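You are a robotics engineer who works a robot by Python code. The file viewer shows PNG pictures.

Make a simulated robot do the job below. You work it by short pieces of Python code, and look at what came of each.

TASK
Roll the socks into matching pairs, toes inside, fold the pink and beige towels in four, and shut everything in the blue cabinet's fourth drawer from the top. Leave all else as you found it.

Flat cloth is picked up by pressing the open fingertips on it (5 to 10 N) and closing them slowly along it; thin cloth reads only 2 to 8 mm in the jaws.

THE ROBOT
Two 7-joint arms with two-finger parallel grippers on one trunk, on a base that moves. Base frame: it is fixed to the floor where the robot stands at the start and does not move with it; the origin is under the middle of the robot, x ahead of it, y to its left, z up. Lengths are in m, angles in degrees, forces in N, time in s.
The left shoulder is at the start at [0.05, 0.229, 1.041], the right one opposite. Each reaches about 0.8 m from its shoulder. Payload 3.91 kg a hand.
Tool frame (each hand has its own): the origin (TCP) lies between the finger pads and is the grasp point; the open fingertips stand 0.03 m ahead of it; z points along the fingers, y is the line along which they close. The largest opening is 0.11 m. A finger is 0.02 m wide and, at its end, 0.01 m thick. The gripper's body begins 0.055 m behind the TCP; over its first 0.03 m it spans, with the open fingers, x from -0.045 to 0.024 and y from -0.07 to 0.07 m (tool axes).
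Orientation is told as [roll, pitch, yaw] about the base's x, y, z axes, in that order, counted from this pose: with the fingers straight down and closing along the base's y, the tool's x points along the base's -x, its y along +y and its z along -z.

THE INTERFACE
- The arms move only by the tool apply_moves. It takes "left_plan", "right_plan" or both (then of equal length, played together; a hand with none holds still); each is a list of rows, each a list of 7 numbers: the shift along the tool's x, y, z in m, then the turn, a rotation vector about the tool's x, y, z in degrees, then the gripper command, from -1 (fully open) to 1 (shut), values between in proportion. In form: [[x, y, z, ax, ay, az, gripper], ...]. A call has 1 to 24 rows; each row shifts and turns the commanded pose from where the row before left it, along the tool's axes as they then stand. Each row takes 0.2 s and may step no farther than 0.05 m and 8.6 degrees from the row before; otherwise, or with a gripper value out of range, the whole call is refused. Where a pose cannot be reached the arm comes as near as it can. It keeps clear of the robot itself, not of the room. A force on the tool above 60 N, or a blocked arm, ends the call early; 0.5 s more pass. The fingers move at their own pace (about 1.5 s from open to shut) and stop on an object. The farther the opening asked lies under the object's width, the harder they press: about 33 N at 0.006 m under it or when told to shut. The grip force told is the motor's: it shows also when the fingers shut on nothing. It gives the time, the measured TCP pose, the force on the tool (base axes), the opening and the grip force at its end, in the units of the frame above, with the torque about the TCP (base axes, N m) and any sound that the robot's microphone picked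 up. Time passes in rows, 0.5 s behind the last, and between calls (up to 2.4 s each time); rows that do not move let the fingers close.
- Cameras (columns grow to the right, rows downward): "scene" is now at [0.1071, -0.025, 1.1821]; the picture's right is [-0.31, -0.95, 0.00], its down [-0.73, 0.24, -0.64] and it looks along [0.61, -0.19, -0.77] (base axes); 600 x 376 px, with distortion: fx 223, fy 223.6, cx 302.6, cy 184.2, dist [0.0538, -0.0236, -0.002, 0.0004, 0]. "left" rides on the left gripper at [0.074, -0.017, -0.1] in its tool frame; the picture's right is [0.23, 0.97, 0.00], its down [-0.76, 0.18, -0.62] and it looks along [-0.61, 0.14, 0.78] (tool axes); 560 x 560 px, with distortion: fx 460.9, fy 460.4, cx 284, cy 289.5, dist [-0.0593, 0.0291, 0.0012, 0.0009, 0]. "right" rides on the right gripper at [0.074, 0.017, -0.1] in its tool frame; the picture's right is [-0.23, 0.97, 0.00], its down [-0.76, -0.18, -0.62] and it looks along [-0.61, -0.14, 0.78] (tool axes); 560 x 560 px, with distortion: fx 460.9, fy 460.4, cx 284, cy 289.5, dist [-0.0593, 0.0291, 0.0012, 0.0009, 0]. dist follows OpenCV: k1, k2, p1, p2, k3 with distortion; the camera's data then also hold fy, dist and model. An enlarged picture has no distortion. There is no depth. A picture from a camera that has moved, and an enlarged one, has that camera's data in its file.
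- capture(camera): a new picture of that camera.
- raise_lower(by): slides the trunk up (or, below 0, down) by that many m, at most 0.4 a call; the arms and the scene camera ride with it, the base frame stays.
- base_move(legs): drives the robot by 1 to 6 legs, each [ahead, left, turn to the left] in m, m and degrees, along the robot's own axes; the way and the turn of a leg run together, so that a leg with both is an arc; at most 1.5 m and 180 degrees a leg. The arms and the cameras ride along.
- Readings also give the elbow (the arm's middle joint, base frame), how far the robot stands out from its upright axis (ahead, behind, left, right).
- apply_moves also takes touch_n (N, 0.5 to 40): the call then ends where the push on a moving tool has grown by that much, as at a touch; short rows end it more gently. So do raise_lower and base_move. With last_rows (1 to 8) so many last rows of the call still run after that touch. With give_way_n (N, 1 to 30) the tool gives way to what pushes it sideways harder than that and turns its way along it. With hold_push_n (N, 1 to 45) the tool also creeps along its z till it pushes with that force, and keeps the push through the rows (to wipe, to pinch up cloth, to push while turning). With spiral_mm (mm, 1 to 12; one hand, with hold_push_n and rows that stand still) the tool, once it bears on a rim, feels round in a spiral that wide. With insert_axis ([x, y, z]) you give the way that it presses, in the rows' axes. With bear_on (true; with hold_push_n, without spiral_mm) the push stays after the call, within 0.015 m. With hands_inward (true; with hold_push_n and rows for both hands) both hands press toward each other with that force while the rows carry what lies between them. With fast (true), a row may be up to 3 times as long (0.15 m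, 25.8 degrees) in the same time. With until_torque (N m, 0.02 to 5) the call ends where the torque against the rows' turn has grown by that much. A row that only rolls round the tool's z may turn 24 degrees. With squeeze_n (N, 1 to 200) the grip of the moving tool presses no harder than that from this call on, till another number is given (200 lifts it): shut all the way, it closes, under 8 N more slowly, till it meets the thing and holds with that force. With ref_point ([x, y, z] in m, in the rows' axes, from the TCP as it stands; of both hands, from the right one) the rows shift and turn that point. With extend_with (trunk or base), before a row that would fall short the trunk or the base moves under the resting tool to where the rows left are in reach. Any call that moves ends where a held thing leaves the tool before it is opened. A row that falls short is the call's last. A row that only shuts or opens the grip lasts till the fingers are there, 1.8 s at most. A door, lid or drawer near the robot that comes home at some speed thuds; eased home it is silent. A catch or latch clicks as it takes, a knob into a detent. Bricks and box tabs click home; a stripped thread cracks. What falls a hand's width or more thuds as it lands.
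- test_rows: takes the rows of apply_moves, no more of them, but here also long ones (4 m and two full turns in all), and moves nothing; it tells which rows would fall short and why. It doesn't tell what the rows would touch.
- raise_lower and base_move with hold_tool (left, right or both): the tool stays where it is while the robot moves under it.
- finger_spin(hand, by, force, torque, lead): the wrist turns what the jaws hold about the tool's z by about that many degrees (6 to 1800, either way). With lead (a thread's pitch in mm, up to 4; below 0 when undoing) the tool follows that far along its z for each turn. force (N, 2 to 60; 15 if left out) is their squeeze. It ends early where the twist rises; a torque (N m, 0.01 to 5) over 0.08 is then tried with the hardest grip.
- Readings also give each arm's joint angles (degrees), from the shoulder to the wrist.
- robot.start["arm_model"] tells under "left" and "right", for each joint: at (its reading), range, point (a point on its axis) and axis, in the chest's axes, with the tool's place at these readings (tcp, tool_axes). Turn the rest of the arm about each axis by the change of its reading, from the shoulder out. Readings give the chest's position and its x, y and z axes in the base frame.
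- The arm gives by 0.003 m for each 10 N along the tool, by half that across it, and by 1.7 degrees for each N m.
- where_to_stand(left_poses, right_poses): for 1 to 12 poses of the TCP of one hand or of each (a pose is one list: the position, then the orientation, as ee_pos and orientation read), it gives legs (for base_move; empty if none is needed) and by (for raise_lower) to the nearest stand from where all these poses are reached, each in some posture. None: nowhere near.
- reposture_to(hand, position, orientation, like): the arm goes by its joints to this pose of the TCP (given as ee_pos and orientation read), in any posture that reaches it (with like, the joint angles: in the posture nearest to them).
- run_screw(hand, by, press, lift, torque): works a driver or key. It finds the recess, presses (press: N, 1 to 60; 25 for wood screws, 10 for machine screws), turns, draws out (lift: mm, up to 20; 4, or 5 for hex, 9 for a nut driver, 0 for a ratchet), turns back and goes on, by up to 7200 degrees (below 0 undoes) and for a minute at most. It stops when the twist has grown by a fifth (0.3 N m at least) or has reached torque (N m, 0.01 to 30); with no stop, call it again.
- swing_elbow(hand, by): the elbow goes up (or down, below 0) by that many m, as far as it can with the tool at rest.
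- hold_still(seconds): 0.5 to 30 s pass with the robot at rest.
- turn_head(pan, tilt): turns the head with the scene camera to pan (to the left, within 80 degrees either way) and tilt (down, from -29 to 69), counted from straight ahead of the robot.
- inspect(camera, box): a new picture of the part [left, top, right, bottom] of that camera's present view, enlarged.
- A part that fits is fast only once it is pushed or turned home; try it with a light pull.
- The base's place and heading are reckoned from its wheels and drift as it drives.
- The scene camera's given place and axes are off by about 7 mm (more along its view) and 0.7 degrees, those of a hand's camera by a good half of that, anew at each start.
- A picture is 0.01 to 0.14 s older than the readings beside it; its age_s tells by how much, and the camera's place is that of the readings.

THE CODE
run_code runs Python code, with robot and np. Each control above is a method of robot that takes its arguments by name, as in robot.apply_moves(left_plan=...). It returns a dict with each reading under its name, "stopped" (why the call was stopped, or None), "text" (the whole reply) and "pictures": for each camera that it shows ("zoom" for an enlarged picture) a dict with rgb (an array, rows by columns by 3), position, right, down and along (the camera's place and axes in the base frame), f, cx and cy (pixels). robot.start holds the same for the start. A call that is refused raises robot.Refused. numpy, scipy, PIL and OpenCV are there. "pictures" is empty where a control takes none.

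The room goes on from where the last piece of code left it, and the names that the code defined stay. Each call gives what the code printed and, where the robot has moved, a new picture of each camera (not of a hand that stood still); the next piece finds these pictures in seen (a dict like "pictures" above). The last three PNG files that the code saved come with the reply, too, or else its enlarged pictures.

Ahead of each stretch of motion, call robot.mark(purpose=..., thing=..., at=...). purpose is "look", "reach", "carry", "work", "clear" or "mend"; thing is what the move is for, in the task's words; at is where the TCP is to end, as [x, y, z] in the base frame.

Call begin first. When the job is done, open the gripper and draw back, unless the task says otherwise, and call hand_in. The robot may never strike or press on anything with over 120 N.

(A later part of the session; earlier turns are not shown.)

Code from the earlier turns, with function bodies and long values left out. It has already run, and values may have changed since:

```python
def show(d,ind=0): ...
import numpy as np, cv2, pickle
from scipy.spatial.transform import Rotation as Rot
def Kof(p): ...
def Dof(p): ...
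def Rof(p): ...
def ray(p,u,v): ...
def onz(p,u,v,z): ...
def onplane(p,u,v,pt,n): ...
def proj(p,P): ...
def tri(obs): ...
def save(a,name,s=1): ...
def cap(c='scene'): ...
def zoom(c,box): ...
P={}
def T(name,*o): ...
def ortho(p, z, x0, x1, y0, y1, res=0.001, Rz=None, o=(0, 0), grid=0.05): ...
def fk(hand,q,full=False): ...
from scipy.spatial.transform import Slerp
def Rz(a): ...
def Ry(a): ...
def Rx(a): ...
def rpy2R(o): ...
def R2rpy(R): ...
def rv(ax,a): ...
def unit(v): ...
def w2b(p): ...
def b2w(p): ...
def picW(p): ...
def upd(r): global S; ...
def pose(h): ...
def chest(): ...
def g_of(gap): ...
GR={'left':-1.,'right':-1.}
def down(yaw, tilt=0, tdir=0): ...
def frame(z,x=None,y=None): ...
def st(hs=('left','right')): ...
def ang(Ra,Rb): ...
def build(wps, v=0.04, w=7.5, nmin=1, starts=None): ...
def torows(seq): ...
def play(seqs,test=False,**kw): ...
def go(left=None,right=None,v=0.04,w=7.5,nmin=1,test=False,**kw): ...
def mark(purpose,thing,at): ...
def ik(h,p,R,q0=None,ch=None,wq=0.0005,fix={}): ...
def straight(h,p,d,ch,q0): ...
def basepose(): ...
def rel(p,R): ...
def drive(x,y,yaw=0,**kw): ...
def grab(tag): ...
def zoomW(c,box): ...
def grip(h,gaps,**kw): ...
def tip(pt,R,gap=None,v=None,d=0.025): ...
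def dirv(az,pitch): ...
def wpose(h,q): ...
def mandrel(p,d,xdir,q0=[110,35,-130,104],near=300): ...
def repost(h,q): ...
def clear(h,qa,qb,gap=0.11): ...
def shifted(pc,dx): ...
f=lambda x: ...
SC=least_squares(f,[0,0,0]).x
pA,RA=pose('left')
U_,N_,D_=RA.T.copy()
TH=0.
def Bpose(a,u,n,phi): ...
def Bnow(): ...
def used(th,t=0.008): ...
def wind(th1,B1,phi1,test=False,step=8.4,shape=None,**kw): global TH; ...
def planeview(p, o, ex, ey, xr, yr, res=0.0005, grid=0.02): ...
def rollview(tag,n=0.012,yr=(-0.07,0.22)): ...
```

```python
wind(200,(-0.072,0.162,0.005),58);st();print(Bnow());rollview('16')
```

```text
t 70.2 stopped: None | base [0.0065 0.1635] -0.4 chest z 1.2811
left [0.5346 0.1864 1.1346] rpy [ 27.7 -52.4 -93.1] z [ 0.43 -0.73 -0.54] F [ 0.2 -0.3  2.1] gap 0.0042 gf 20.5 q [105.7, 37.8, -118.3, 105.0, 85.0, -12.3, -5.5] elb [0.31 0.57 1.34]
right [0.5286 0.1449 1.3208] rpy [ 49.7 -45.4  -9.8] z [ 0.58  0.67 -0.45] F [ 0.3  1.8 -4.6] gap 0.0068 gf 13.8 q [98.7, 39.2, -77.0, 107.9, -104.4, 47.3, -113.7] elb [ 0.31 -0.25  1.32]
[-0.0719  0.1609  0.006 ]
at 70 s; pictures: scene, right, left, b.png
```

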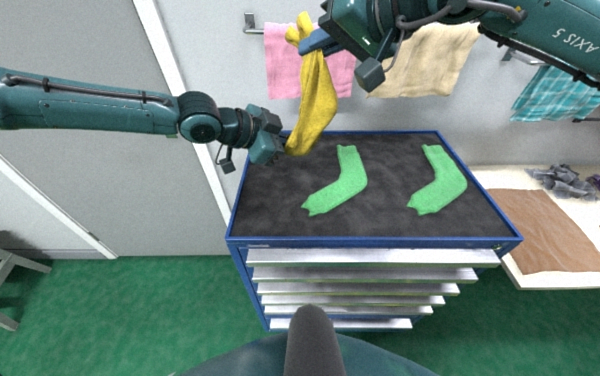

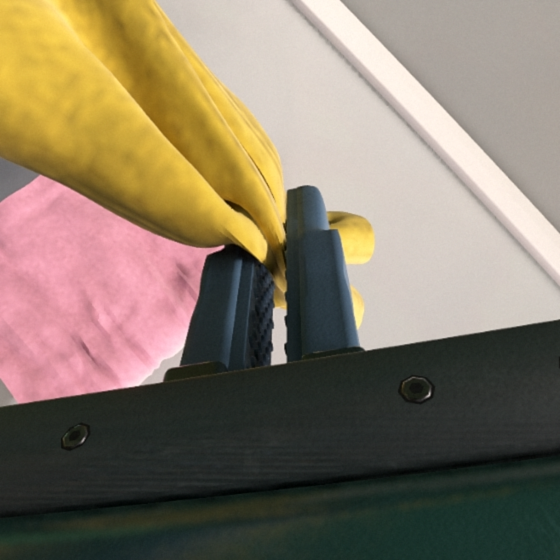

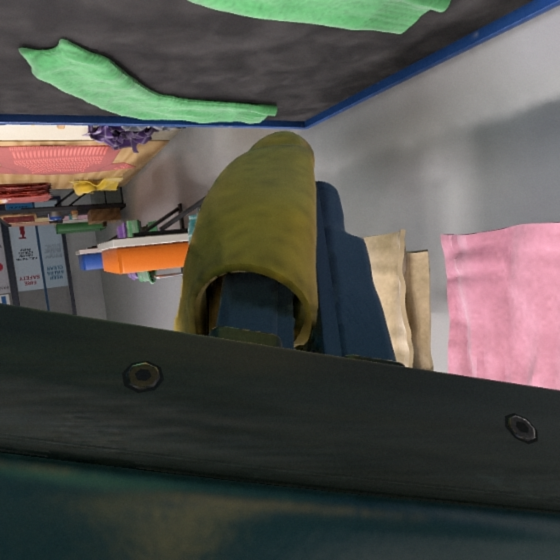

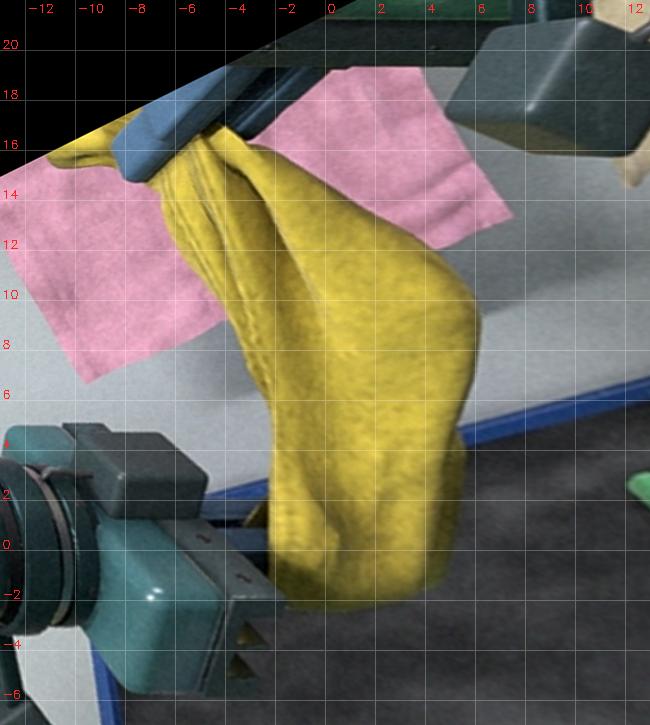

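```python
print(robot.test_rows(left_plan=[[0,0,0,0,0,18,1]]*24)['text'])
print(used(290)-used(200))
wind(290,(-0.064,0.125,0.008),58);st();print(Bnow());rollview('17')
print(robot.test_rows(left_plan=[[0,0,0,0,0,14,1]]*24)['text'])
```

```text
left hand would fall short: row 24 (row 24: joint 5, 7 at its end (1 is at the shoulder); short by 0.002 m and 6.0 degrees; another posture of the arm reaches the last pose; with extend_with the robot looks for a place from which the rows are in reach)
0.03374640496765971
t 73.1 stopped: None | base [0.0065 0.1635] -0.4 chest z 1.2809
left [0.5346 0.1869 1.1358] rpy [  56.2   16.8 -160.5] z [ 0.43 -0.73 -0.53] F [ 0.1 -0.3  1.3] gap 0.0042 gf 20.9 q [105.3, 38.2, -117.9, 105.1, 84.5, -12.0, -95.6] elb [0.31 0.57 1.34]
right [0.5205 0.1545 1.2864] rpy [ 49.9 -45.4  -9.9] z [ 0.58  0.67 -0.45] F [ 0.2  1.8 -3.2] gap 0.0068 gf 13.3 q [95.1, 39.2, -78.7, 111.6, -111.9, 45.5, -108.5] elb [ 0.31 -0.25  1.31]
[-0.0639  0.1252  0.0079]
every row is in reach
at 73 s; pictures: scene, right, left, b.png
```

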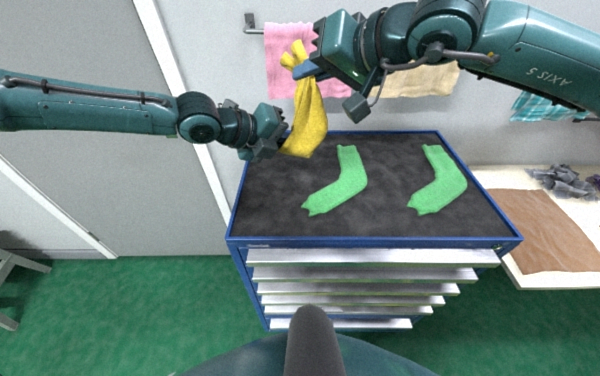

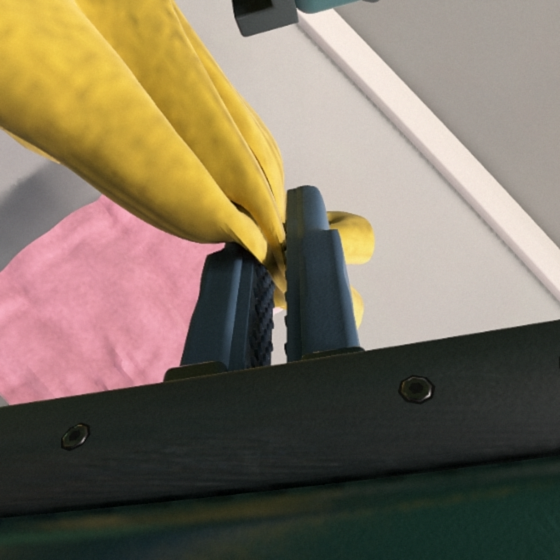

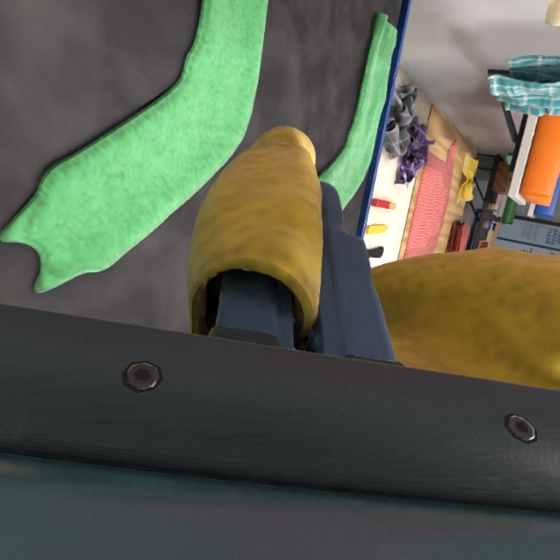

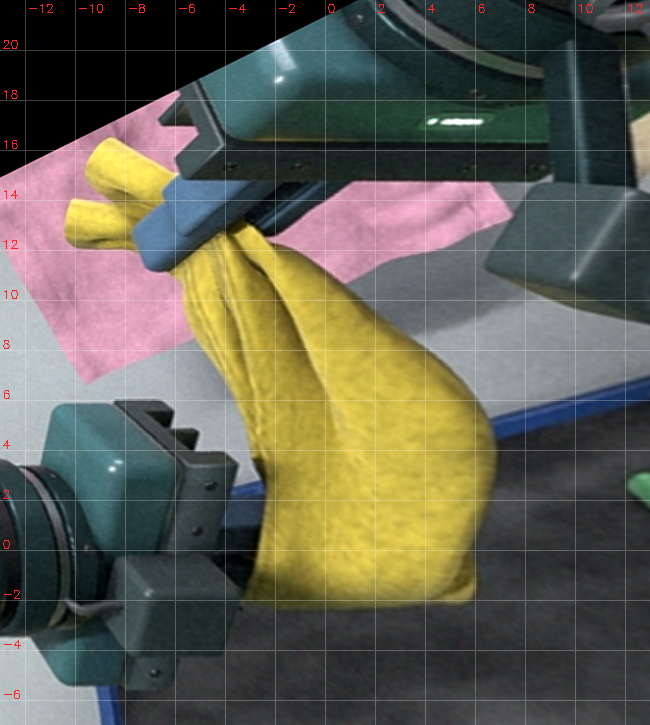

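```python
print(used(390)-used(290))
wind(390,(-0.02,0.096,0.008),45,test=True)
wind(390,(-0.02,0.096,0.008),45);st();print(Bnow());rollview('18')
```

```text
0.042760735681629414
12 rows; every row is in reach
t 76.1 stopped: None | base [0.0066 0.1634] -0.4 chest z 1.2812
left [0.5348 0.1861 1.1341] rpy [-37.1  47.3  74.4] z [ 0.42 -0.73 -0.54] F [ 0.5 -1.2  1.9] gap 0.0042 gf 20.7 q [117.6, 30.4, -134.9, 104.8, 73.1, 0.5, -173.7] elb [0.31 0.53 1.4 ]
right [0.5363 0.1352 1.2416] rpy [ 42.2 -36.5   2.6] z [ 0.41  0.69 -0.6 ] F [-0.3  2.5 -4.1] gap 0.0068 gf 13.4 q [92.1, 39.2, -79.3, 102.2, -90.2, 48.1, -132.5] elb [ 0.31 -0.25  1.29]
[-0.0193  0.0963  0.0074]
at 77 s; pictures: scene, right, left, b.png
```

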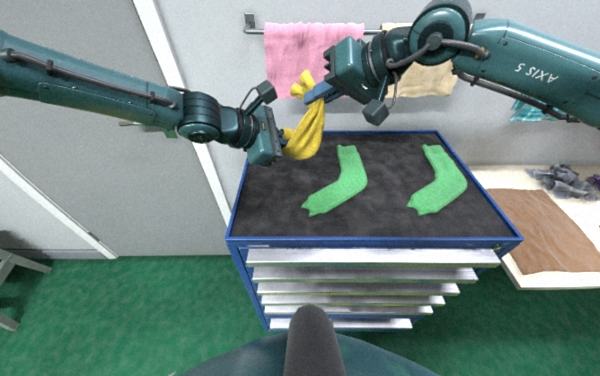

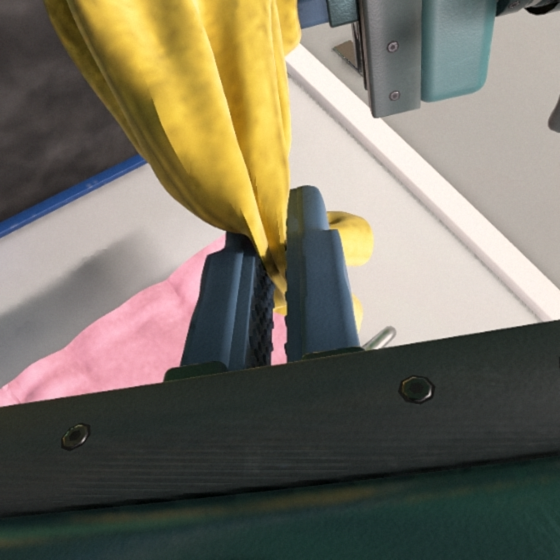

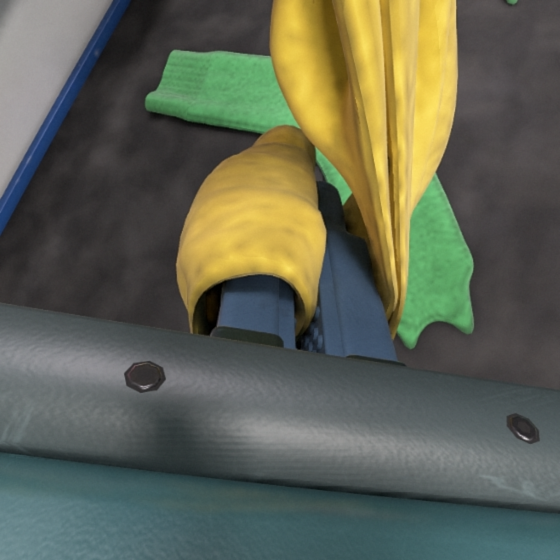

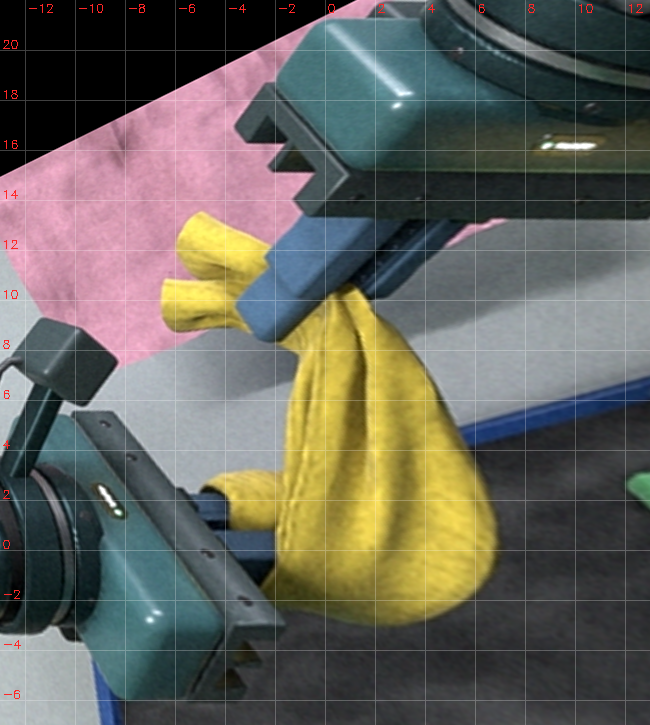

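```python
def orbit(th1,beta0,beta1,l1,a1,phi1,rho=0.026,N=12,test=False):
    global TH
    pb,Rb=pose('right');b0=Bnow();pl,Rl=pose('left');Re=Bpose(0,0,0,phi1)[1];sl=Slerp([0,1],Rot.from_matrix([Rb,Re]))
    r0=np.hypot(b0[1],b0[2]);l0=np.sqrt(r0**2-rho**2);beta0=np.degrees(np.arctan2(b0[1],b0[2])-np.arctan2(l0,rho));print('beta0',beta0,'l0',l0)
    Ls=[(pl,Rl,GR['left'])];Rs=[(pb,Rb,GR['right'])]
    for i in range(1,N+1):
        s=i/N;be=np.radians(beta0+(beta1-beta0)*s);l=l0+(l1-l0)*s;R=sl(s).as_matrix()
        n=rho*np.cos(be)-l*np.sin(be);u=rho*np.sin(be)+l*np.cos(be);a=b0[0]+(a1-b0[0])*s
        Ls.append((pA,RA@Rz(TH+(th1-TH)*s),GR['left']));Rs.append((pA+a*D_+u*U_+n*N_-0.025*R[:,2],R,GR['right']))
    r=play({'left':Ls,'right':Rs},test)
    if not test: TH=th1
orbit(405,None,115,0.045,0.0,20,test=True)
orbit(405,None,115,0.045,0.0,20);st();print(Bnow());rollview('19')
z=zoomW('scene',[255,95,355,175]);save(z['rgb'],'a.png',1.5)
```

```text
beta0 11.226344654195161 l0 0.0930350657124168
12 rows; every row is in reach
beta0 11.226344654195161 l0 0.0930350657124168
t 79.6 stopped: None | base [0.0065 0.1635] -0.4 chest z 1.2813
left [0.5348 0.1872 1.1354] rpy [-48.2  36.7  58.6] z [ 0.43 -0.73 -0.53] F [ 0.2  0.4 -1.6] gap 0.0042 gf 20.9 q [116.6, 31.5, -133.5, 105.1, 56.1, -0.5, -173.5] elb [0.31 0.54 1.39]
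right [0.5791 0.1955 1.1594] rpy [ 33.8 -16.5  19.5] z [ 0.04  0.6  -0.8 ] F [ 0.3  0.6 -0.1] gap 0.0068 gf 13.9 q [87.7, 15.0, -79.8, 64.6, -72.7, 68.5, -158.7] elb [ 0.36 -0.13  1.27]
[-0.0004  0.0052 -0.0514]
at 80 s; pictures: scene, right, left, b.png, a.png
```

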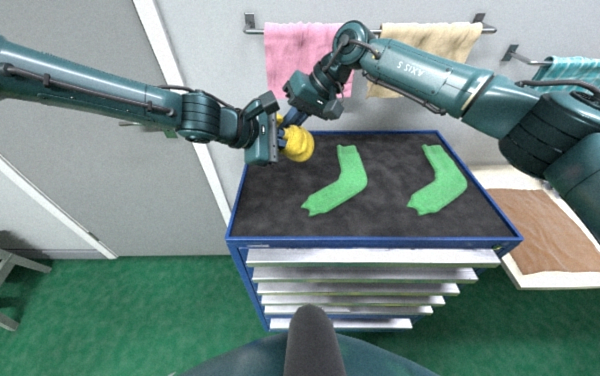

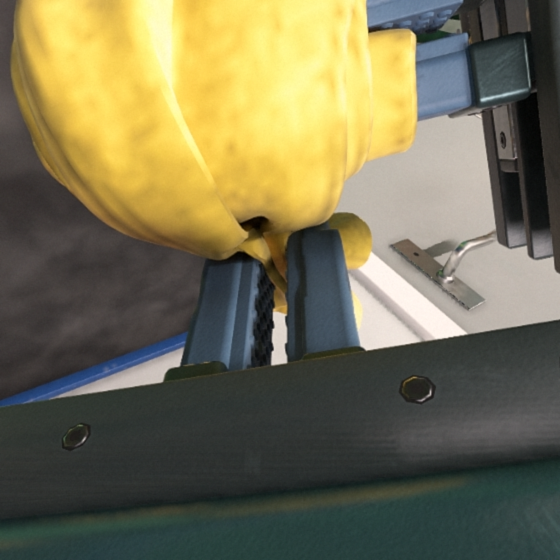

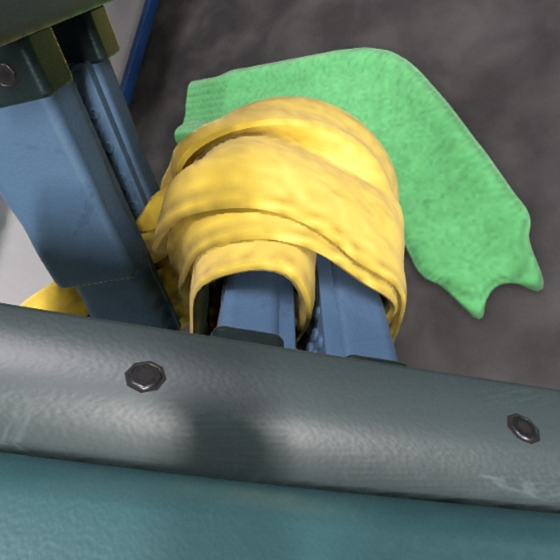

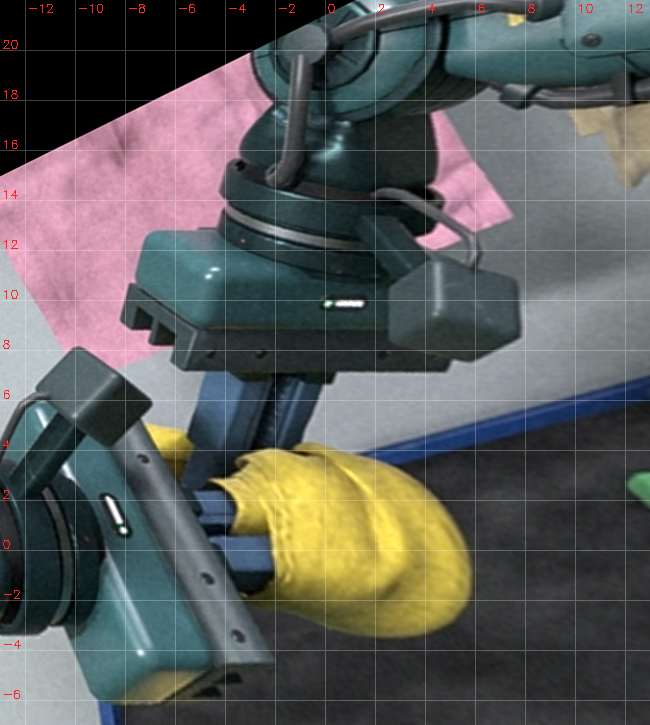

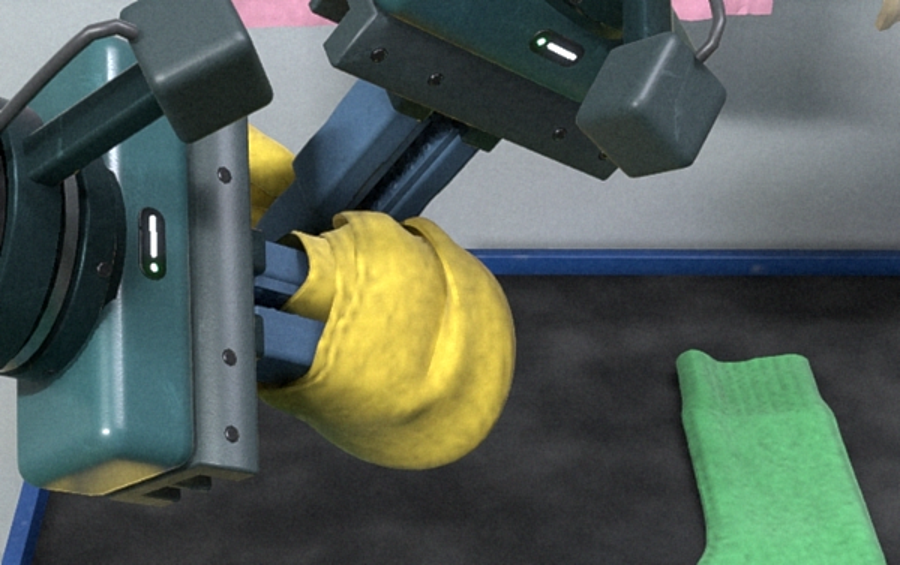

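```python
def rigid(Q,dp,N,test=False,dth=0):
    global pA,RA,U_,N_,D_,TH
    rvq=Rot.from_matrix(Q).as_rotvec();pl,Rl=pose('left');pb,Rb=pose('right');Ls=[(pl,Rl,GR['left'])];Rs=[(pb,Rb,GR['right'])]
    for i in range(1,N+1):
        s=i/N;q=Rot.from_rotvec(rvq*s).as_matrix();o=pA+np.array(dp)*s
        Ls.append((o,q@RA@Rz(TH+dth*s),GR['left']));Rs.append((o+q@(pb-pA),q@Rb,GR['right']))
    r=play({'left':Ls,'right':Rs},test)
    if not test: pA=pA+np.array(dp);RA=Q@RA;U_,N_,D_=RA.T.copy();TH+=dth
Q=rv(N_,23);print(Q@D_)
if (Q@D_)[2]<D_[2]: Q=rv(N_,-23)
rigid(Q,(0,0,-0.01),6,test=True)
rigid(Q,(0,0,-0.01),6);st()
grip('right',[0.02,0.04]);st(['right'])
grab('20');z=zoomW('scene',[255,95,355,175]);save(z['rgb'],'a.png',1.5)
```

```text
[ 0.5011 -0.8495 -0.165 ]
6 rows; every row is in reach
t 82.0 stopped: None | base [0.0065 0.1635] -0.4 chest z 1.2813
left [0.5341 0.1869 1.1254] rpy [-76.6  44.4  39.8] z [ 0.5  -0.85 -0.17] F [-0.1 -0.2  0.6] gap 0.0042 gf 21.1 q [71.4, 45.6, -89.3, 105.0, 23.2, -1.3, -173.8] elb [0.28 0.6  1.21]
right [0.5745 0.205  1.1539] rpy [  9.8 -19.8  26.9] z [ 0.22  0.3  -0.93] F [0.5 1.  0. ] gap 0.0068 gf 13.1 q [96.0, 9.7, -90.2, 69.5, -87.0, 70.9, -148.6] elb [ 0.36 -0.1   1.31]
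t 83.0 stopped: None | base [0.0065 0.1635] -0.4 chest z 1.2813
right [0.5745 0.2044 1.1532] rpy [  9.9 -19.7  26.9] z [ 0.22  0.3  -0.93] F [ 0.1  1.  -0.9] gap 0.0399 gf 0.1 q [95.9, 9.9, -90.2, 69.6, -87.0, 70.9, -148.7] elb [ 0.36 -0.1   1.31]
at 84 s; pictures: scene, right, left, a.png
```

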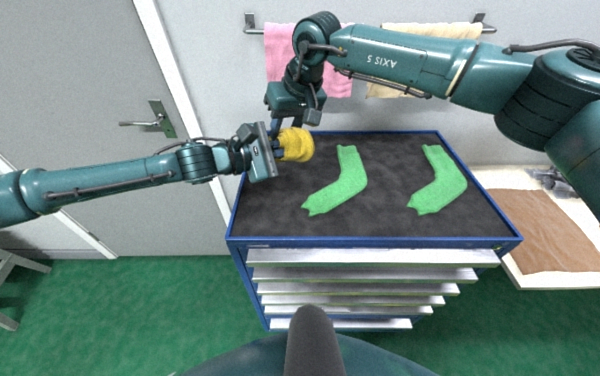

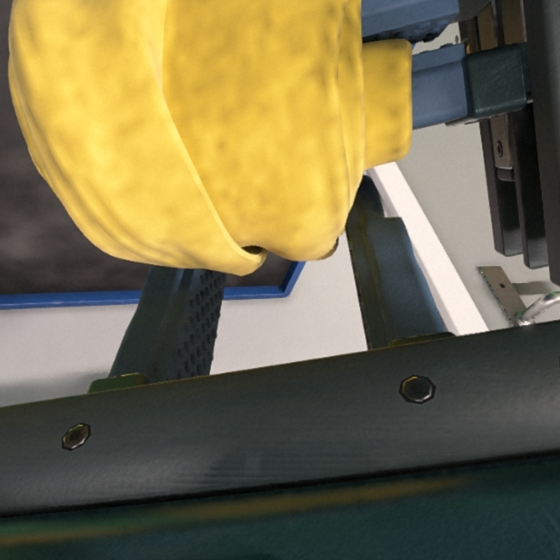

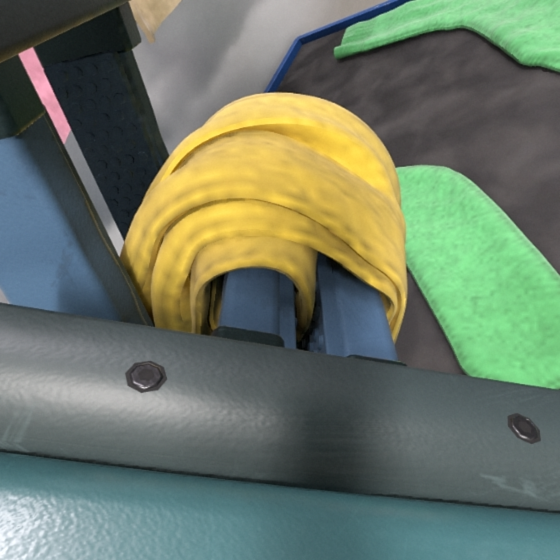

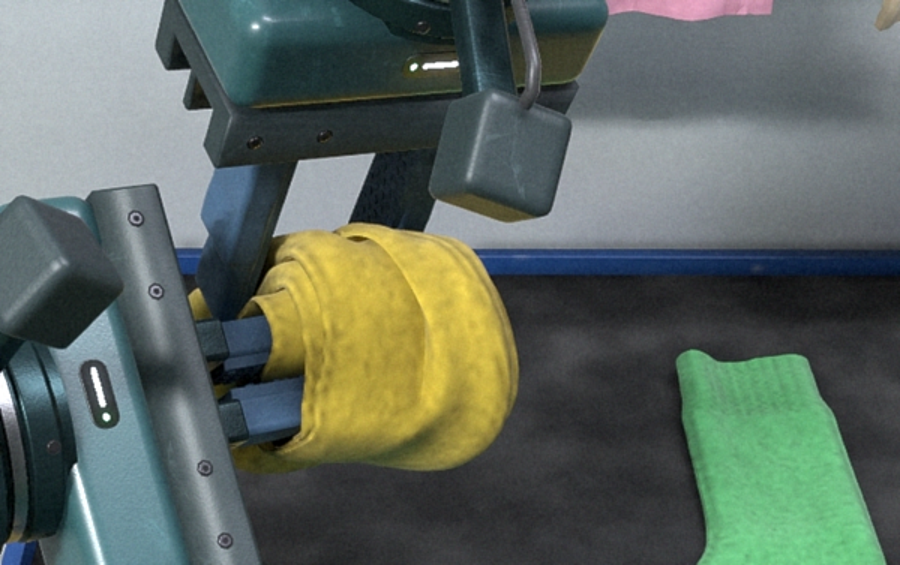

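```python
pb,Rb=pose('right');Rt=frame(-U_,x=-D_)
def M(a,u,n): return pA+a*D_+u*U_+n*N_
sl=Slerp([0,1],Rot.from_matrix([Rb,Rt]))
Rw=[(pb-0.055*Rb[:,2],Rb,0.04),(M(0.008,0.092,-0.012),sl(0.55).as_matrix(),0.105),(M(0.01,0.075,-0.004),Rt,0.105)]
go(right=Rw,v=0.025,test=True)
mark('reach','yellow roll',Rw[-1][0])
go(right=Rw,v=0.025);st()
grab('21');z=zoomW('scene',[255,95,355,185]);save(z['rgb'],'a.png',1.5);P['z21']=z
save(planeview(P['r21'],pA,D_,-N_,(-0.08,0.12),(-0.08,0.08),0.0003,0.01),'b.png')
```

```text
15 rows; every row is in reach
t 89.9 stopped: None | base [0.0065 0.1635] -0.4 chest z 1.2813
left [0.5349 0.1866 1.1258] rpy [-76.5  44.4  39.9] z [ 0.5  -0.85 -0.17] F [0.1 0.  0.2] gap 0.0042 gf 20.4 q [71.7, 45.5, -89.6, 104.9, 23.3, -1.3, -173.7] elb [0.28 0.6  1.21]
right [0.5497 0.1696 1.1966] rpy [ -0.6   9.6 -59.1] z [-0.09  0.14 -0.99] F [ 0.5  0.7 -0.6] gap 0.1056 gf 0.2 q [101.9, 4.2, -91.2, 53.9, -70.9, 94.1, -70.1] elb [ 0.36 -0.07  1.34]
at 90 s; pictures: scene, right, a.png, b.png
```

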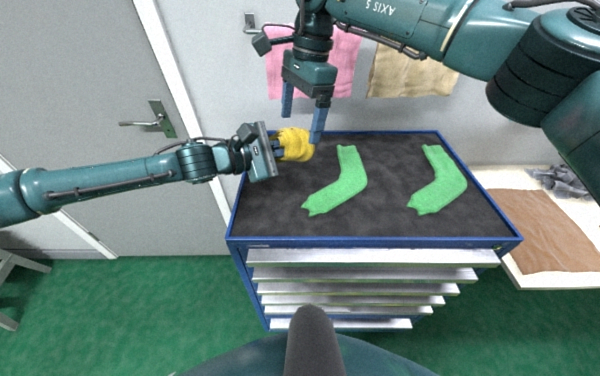

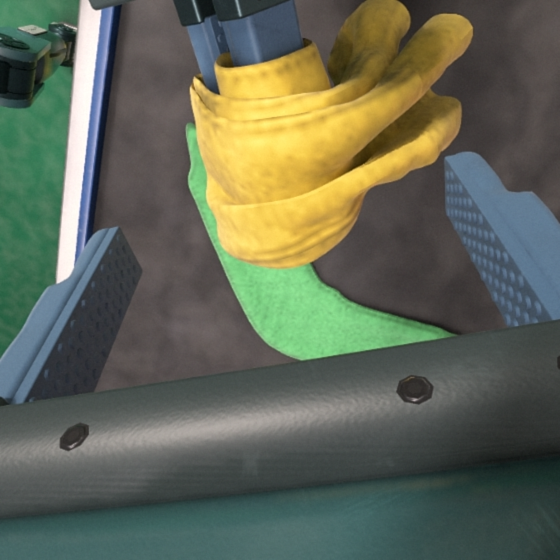

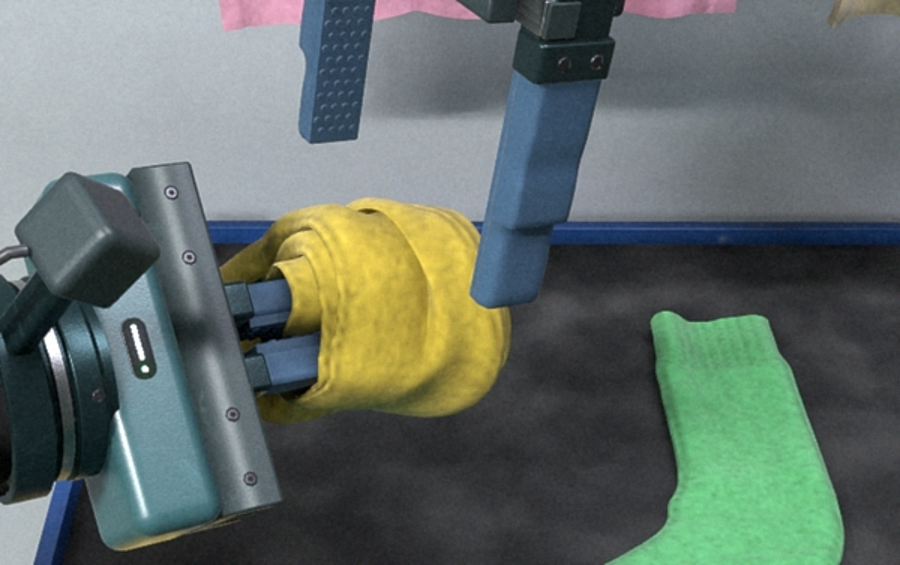

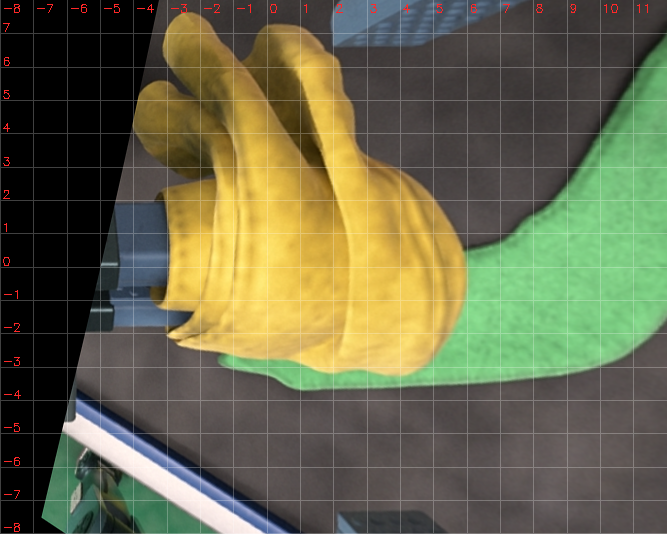

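```python
go(right=[(M(0.002,0.04,-0.018),Rt,0.11),(M(0.001,0.008,-0.018),Rt,0.11)],v=0.015)
pl,Rl=pose('left');pb,Rb=pose('right')
N=6
Ls=[(pl,Rl,1.)]+[(pA,RA@Rz(TH),1.) for i in range(N)]
Rs=[(pb,Rb,-1.)]+[(M(0.001,0.008,-0.018+0.013*(i+1)/N),Rt,g_of(0.11-0.048*(i+1)/N)) for i in range(N)]
mark('work','yellow roll',M(0.001,0.008,-0.005))
play({'right':Rs});st()
grab('22');z=zoomW('scene',[255,95,355,185]);save(z['rgb'],'a.png',1.5);P['z22']=z
save(P['l22']['rgb'],'b.png')
```

```text
t 93.7 stopped: None | base [0.0065 0.1635] -0.4 chest z 1.2811
left [0.5348 0.1865 1.1259] rpy [-76.5  44.4  39.9] z [ 0.5  -0.85 -0.17] F [-0.   0.1  0.2] gap 0.0042 gf 20.5 q [71.7, 45.5, -89.6, 104.9, 23.3, -1.3, -173.7] elb [0.28 0.6  1.21]
right [0.5393 0.1875 1.1332] rpy [ -0.4   9.6 -59.8] z [-0.09  0.14 -0.99] F [ 0.6  0.6 -0.4] gap 0.0775 gf 0.1 q [97.3, 4.2, -95.2, 59.0, -72.4, 86.2, -66.2] elb [ 0.37 -0.07  1.32]
at 94 s; pictures: scene, right, a.png, b.png
```

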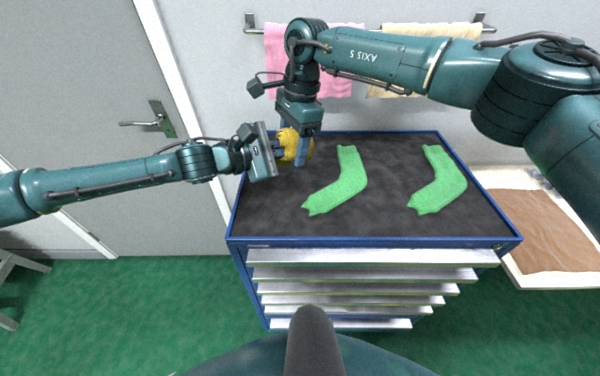

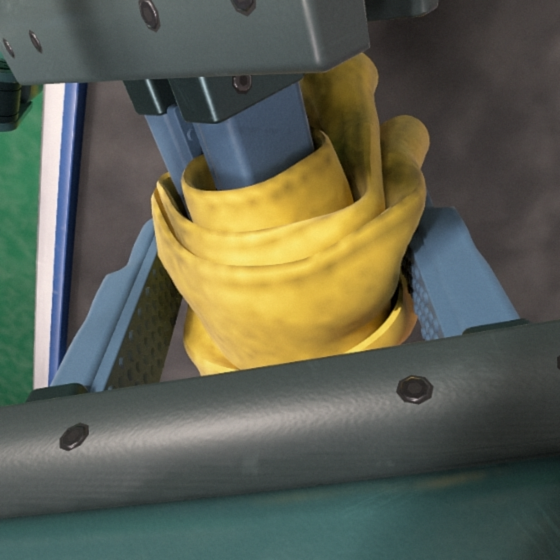

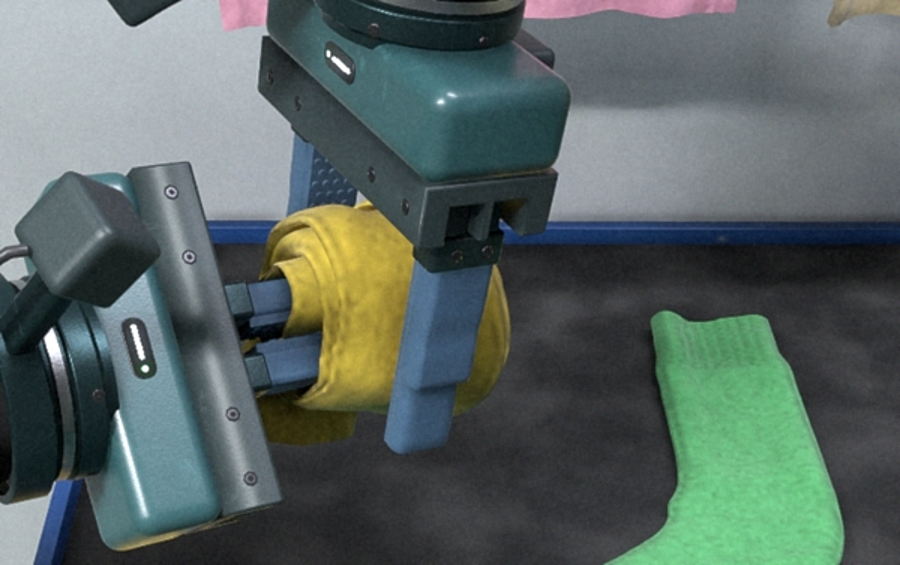

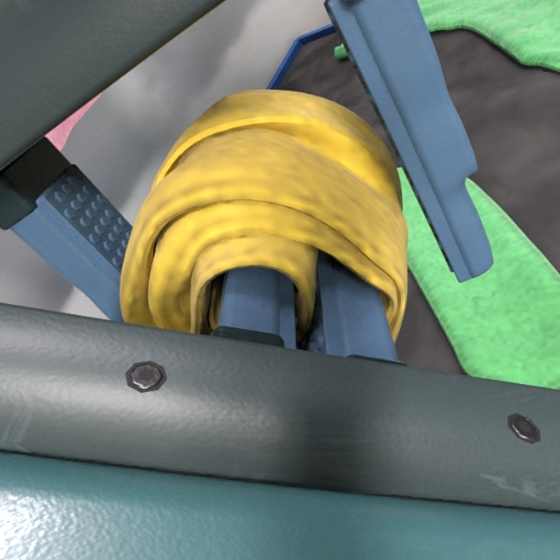

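```python
grip('right',[0.06]);st(['right'])
pl,Rl=pose('left');pb,Rb=pose('right')
N=6
Ls=[(pl,Rl,1.)]+[(pA,RA@Rz(TH+45*(i+1)/N),1.) for i in range(N)]
Rs=[(pb,Rb,GR['right'])]+[(M(0.001,0.008,-0.005),Rt,g_of(0.06)) for i in range(N)]
play({'left':Ls,'right':Rs});TH+=45;st()
grab('23');z=zoomW('scene',[255,95,355,185]);save(z['rgb'],'a.png',1.5);P['z23']=z
```

```text
t 95.8 stopped: None | base [0.0065 0.1635] -0.4 chest z 1.2811
right [0.5398 0.1878 1.1332] rpy [ -0.4   9.6 -59.8] z [-0.09  0.14 -0.99] F [ 1.   0.7 -0.4] gap 0.0589 gf 0.4 q [97.3, 4.1, -95.2, 58.8, -72.4, 86.2, -66.3] elb [ 0.37 -0.07  1.32]
t 97.6 stopped: None | base [0.0065 0.1635] -0.4 chest z 1.2811
left [0.5339 0.1864 1.1248] rpy [-80.8   0.4  30.9] z [ 0.51 -0.85 -0.16] F [-0.1 -0.1  0.2] gap 0.0042 gf 20.8 q [72.1, 45.6, -90.5, 105.3, -21.2, -2.1, -173.8] elb [0.28 0.6  1.21]
right [0.5404 0.1871 1.1325] rpy [ -0.3   9.6 -59.3] z [-0.09  0.14 -0.99] F [ 0.7  0.8 -0.6] gap 0.0589 gf 0.2 q [97.2, 4.2, -95.2, 58.8, -72.5, 86.2, -66.9] elb [ 0.37 -0.07  1.32]
at 98 s; pictures: scene, right, left, a.png
```

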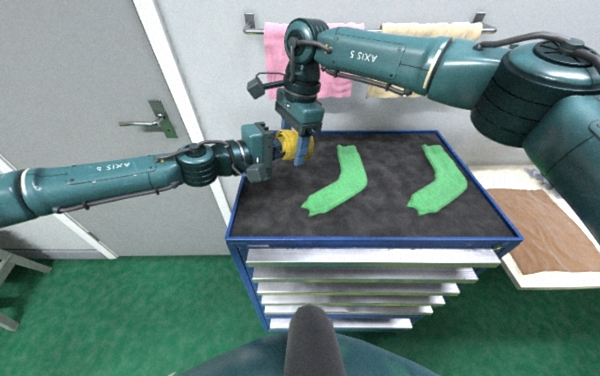

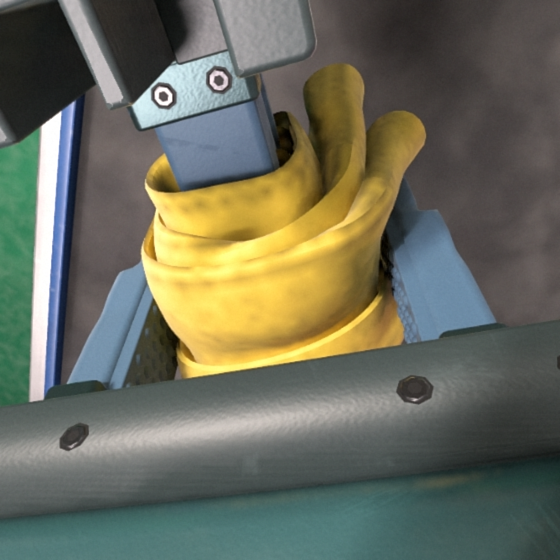

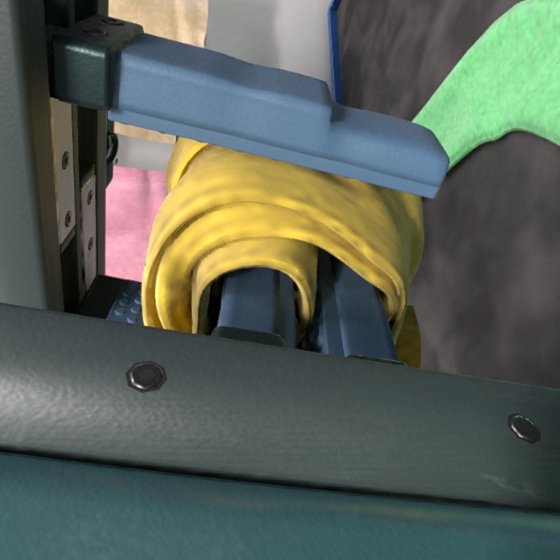

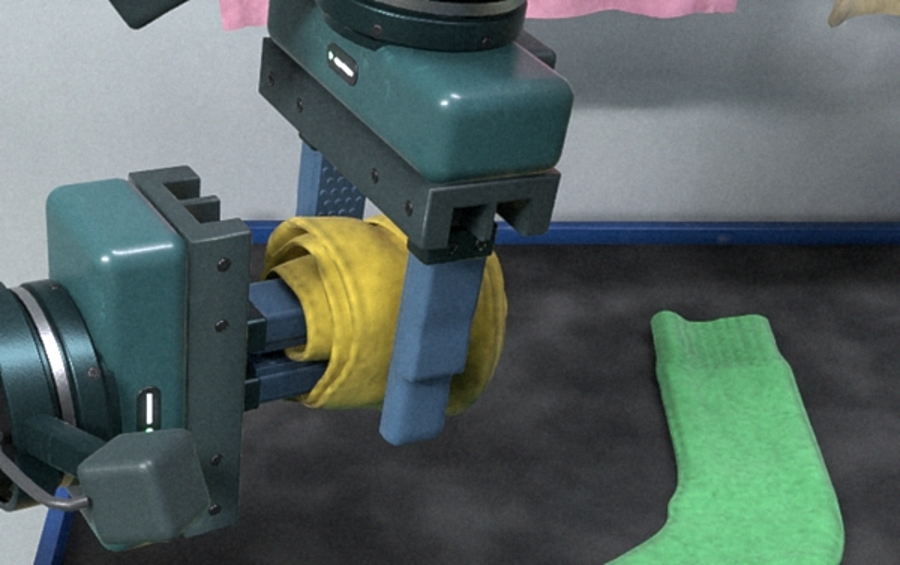

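```python
grip('right',[0.045]);st(['right'])
grip('left',[0.010]);st(['left'])
mark('clear','yellow roll',M(-0.1,0,0))
go(left=[(M(-0.025,0,0),None,None)],v=0.006);st()
grab('24');z=zoomW('scene',[255,95,355,185]);save(z['rgb'],'a.png',1.5);P['z24']=z
```

```text
t 98.5 stopped: None | base [0.0065 0.1635] -0.4 chest z 1.2811
right [0.5404 0.1871 1.1325] rpy [ -0.3   9.6 -59.3] z [-0.09  0.14 -0.99] F [ 0.3  0.5 -1. ] gap 0.046 gf 3.5 q [97.2, 4.2, -95.2, 58.8, -72.5, 86.2, -66.9] elb [ 0.37 -0.07  1.32]
t 99.3 stopped: None | base [0.0065 0.1635] -0.4 chest z 1.2811
left [0.5344 0.187  1.1246] rpy [-80.3   0.4  31. ] z [ 0.51 -0.85 -0.17] F [ 0.9  0.9 -0.8] gap 0.0095 gf 0.1 q [73.2, 45.6, -91.7, 105.3, -20.8, -2.3, -173.6] elb [0.28 0.6  1.21]
t 100.7 stopped: None | base [0.0065 0.1635] -0.4 chest z 1.2811
left [0.5218 0.2071 1.1296] rpy [-80.3   0.4  31. ] z [ 0.51 -0.85 -0.17] F [ 1.2 -0.5 -0.4] gap 0.0095 gf 0.1 q [73.0, 50.1, -91.3, 109.0, -21.3, -1.4, -173.2] elb [0.26 0.61 1.22]
right [0.5404 0.1873 1.1326] rpy [ -0.3   9.6 -59.3] z [-0.09  0.14 -0.99] F [-0.7  1.5 -0.3] gap 0.0452 gf 0.4 q [97.2, 4.2, -95.2, 58.8, -72.5, 86.2, -66.9] elb [ 0.37 -0.07  1.32]
at 101 s; pictures: scene, right, left, a.png
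```

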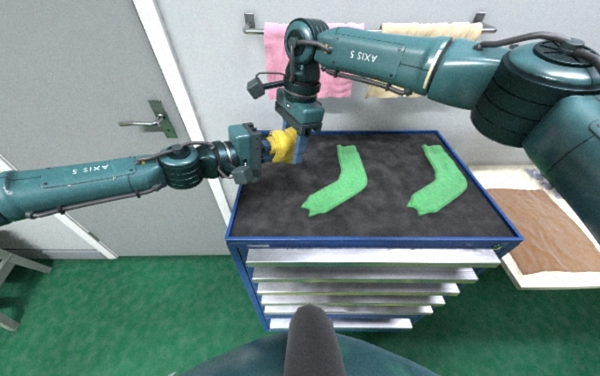

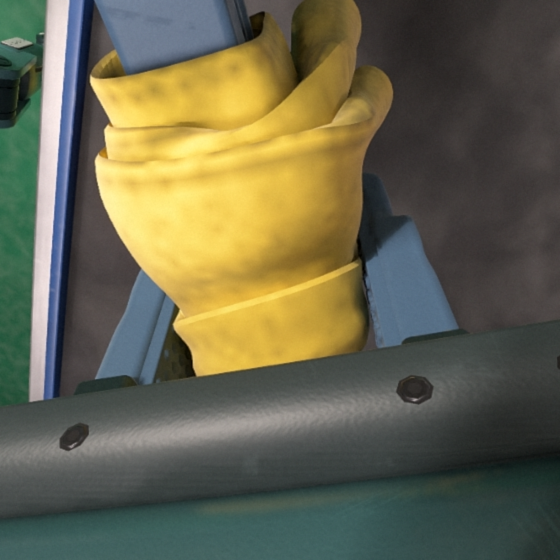

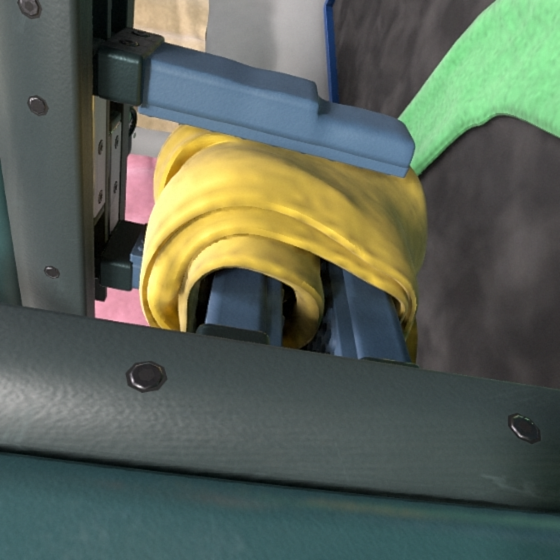

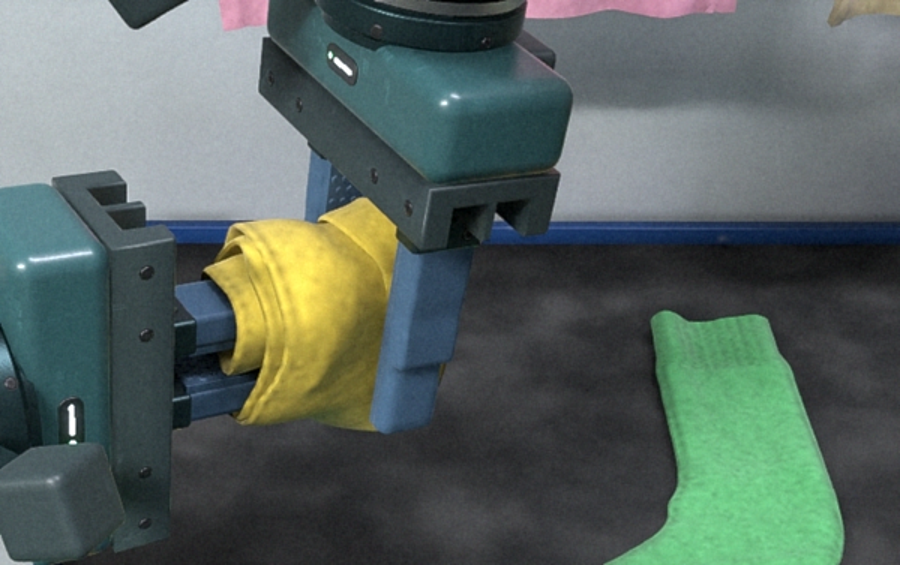

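```python
go(left=[(M(-0.036,0,0),None,None)],v=0.006)
go(right=[(M(0.001,0.006,-0.003),Rt,0.035),(M(0.001,0.005,-0.001),Rt,0.016)],v=0.002,nmin=4);grip('right',[0.016]);st()
grab('25');z=zoomW('scene',[245,95,345,185]);save(z['rgb'],'a.png',1.5);P['z25']=z
```

```text
STOPPED stopped in row 2 (right hand): the held thing left the tool; the commanded pose is now the measured one
t 103.2 stopped: None | base [0.0065 0.1635] -0.4 chest z 1.2811
left [0.5177 0.2111 1.1296] rpy [-80.2   0.5  30.6] z [ 0.5  -0.85 -0.17] F [-2.8 -1.6 -1.8] gap 0.0091 gf 0.0 q [72.8, 51.2, -91.2, 109.8, -21.5, -0.8, -173.1] elb [0.26 0.62 1.22]
right [0.5368 0.1855 1.1307] rpy [ -0.2   9.6 -59.6] z [-0.09  0.14 -0.99] F [3.4 2.  1.3] gap 0.0331 gf 11.6 q [97.1, 5.1, -95.3, 60.7, -72.7, 85.6, -65.7] elb [ 0.37 -0.08  1.32]
at 104 s; pictures: scene, right, left, a.png
```

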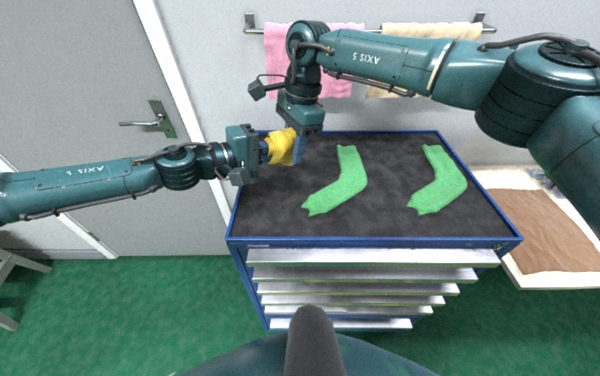

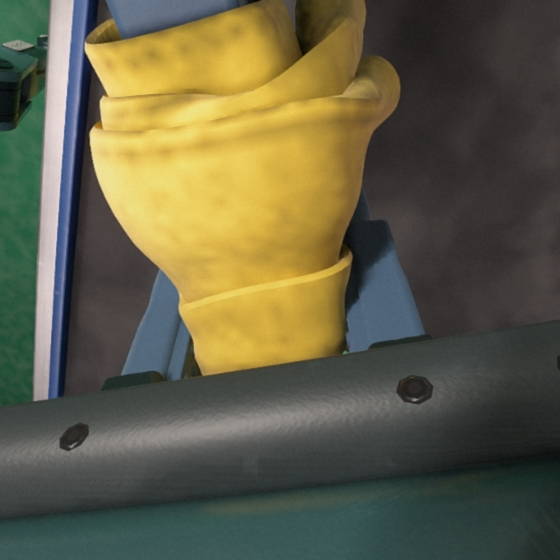

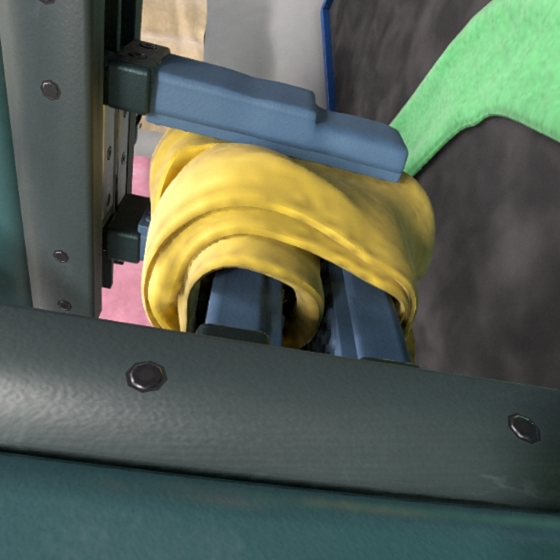

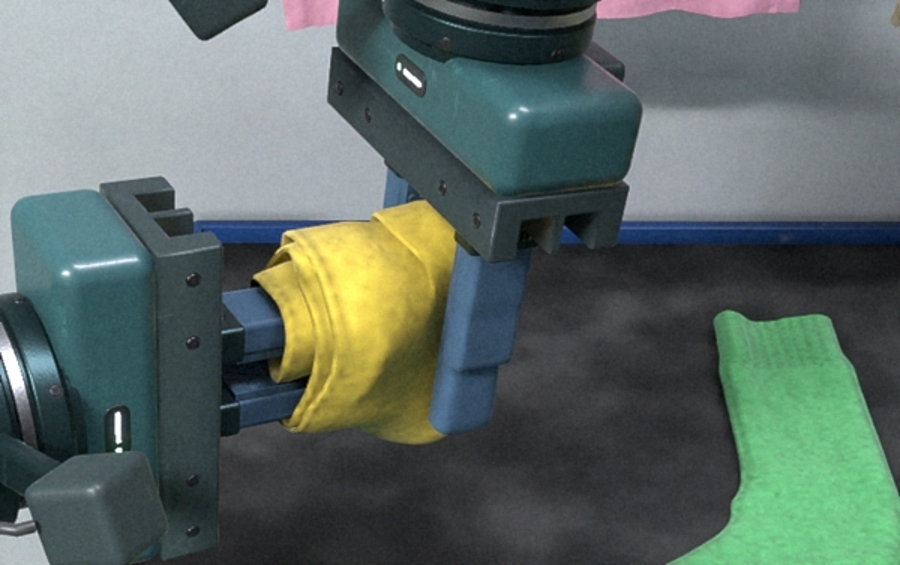

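```python
pl,Rl=pose('left');print('A axial',(pl-pA)@D_,(pl-pA)@N_,(pl-pA)@U_)
mark('mend','yellow roll',M(0.012,0.004,-0.004))
grip('right',[0.052])
go(right=[(M(0.012,0.004,-0.004),Rt,0.052)],v=0.006);st(['right'])
grip('right',[0.035,0.012]);st()
grab('26');z=zoomW('scene',[245,95,345,185]);save(z['rgb'],'a.png',1.5);P['z26']=z
```

```text
A axial -0.029986670583195537 0.0020208451306300036 -0.0004645129631375027
t 105.6 stopped: None | base [0.0065 0.1635] -0.4 chest z 1.2811
right [0.545  0.1779 1.1271] rpy [ -0.4   9.3 -59.2] z [-0.09  0.14 -0.99] F [ 0.7  0.3 -0.5] gap 0.0521 gf 0.1 q [96.7, 4.9, -95.5, 58.5, -73.0, 86.2, -68.1] elb [ 0.37 -0.08  1.32]
t 108.2 stopped: None | base [0.0065 0.1635] -0.4 chest z 1.2811
left [0.5195 0.2132 1.1311] rpy [-80.4   0.3  31.1] z [ 0.51 -0.84 -0.17] F [0.6 3.  0.8] gap 0.0095 gf 0.0 q [72.7, 51.4, -90.9, 109.8, -21.5, -1.1, -173.1] elb [0.26 0.62 1.22]
right [0.5453 0.1773 1.1274] rpy [ -0.4   9.2 -59.2] z [-0.09  0.13 -0.99] F [ 0.1 -2.5 -0.7] gap 0.0122 gf 1.8 q [96.7, 5.0, -95.5, 58.5, -73.0, 86.3, -68.2] elb [ 0.37 -0.08  1.32]
at 109 s; pictures: scene, right, a.png
```

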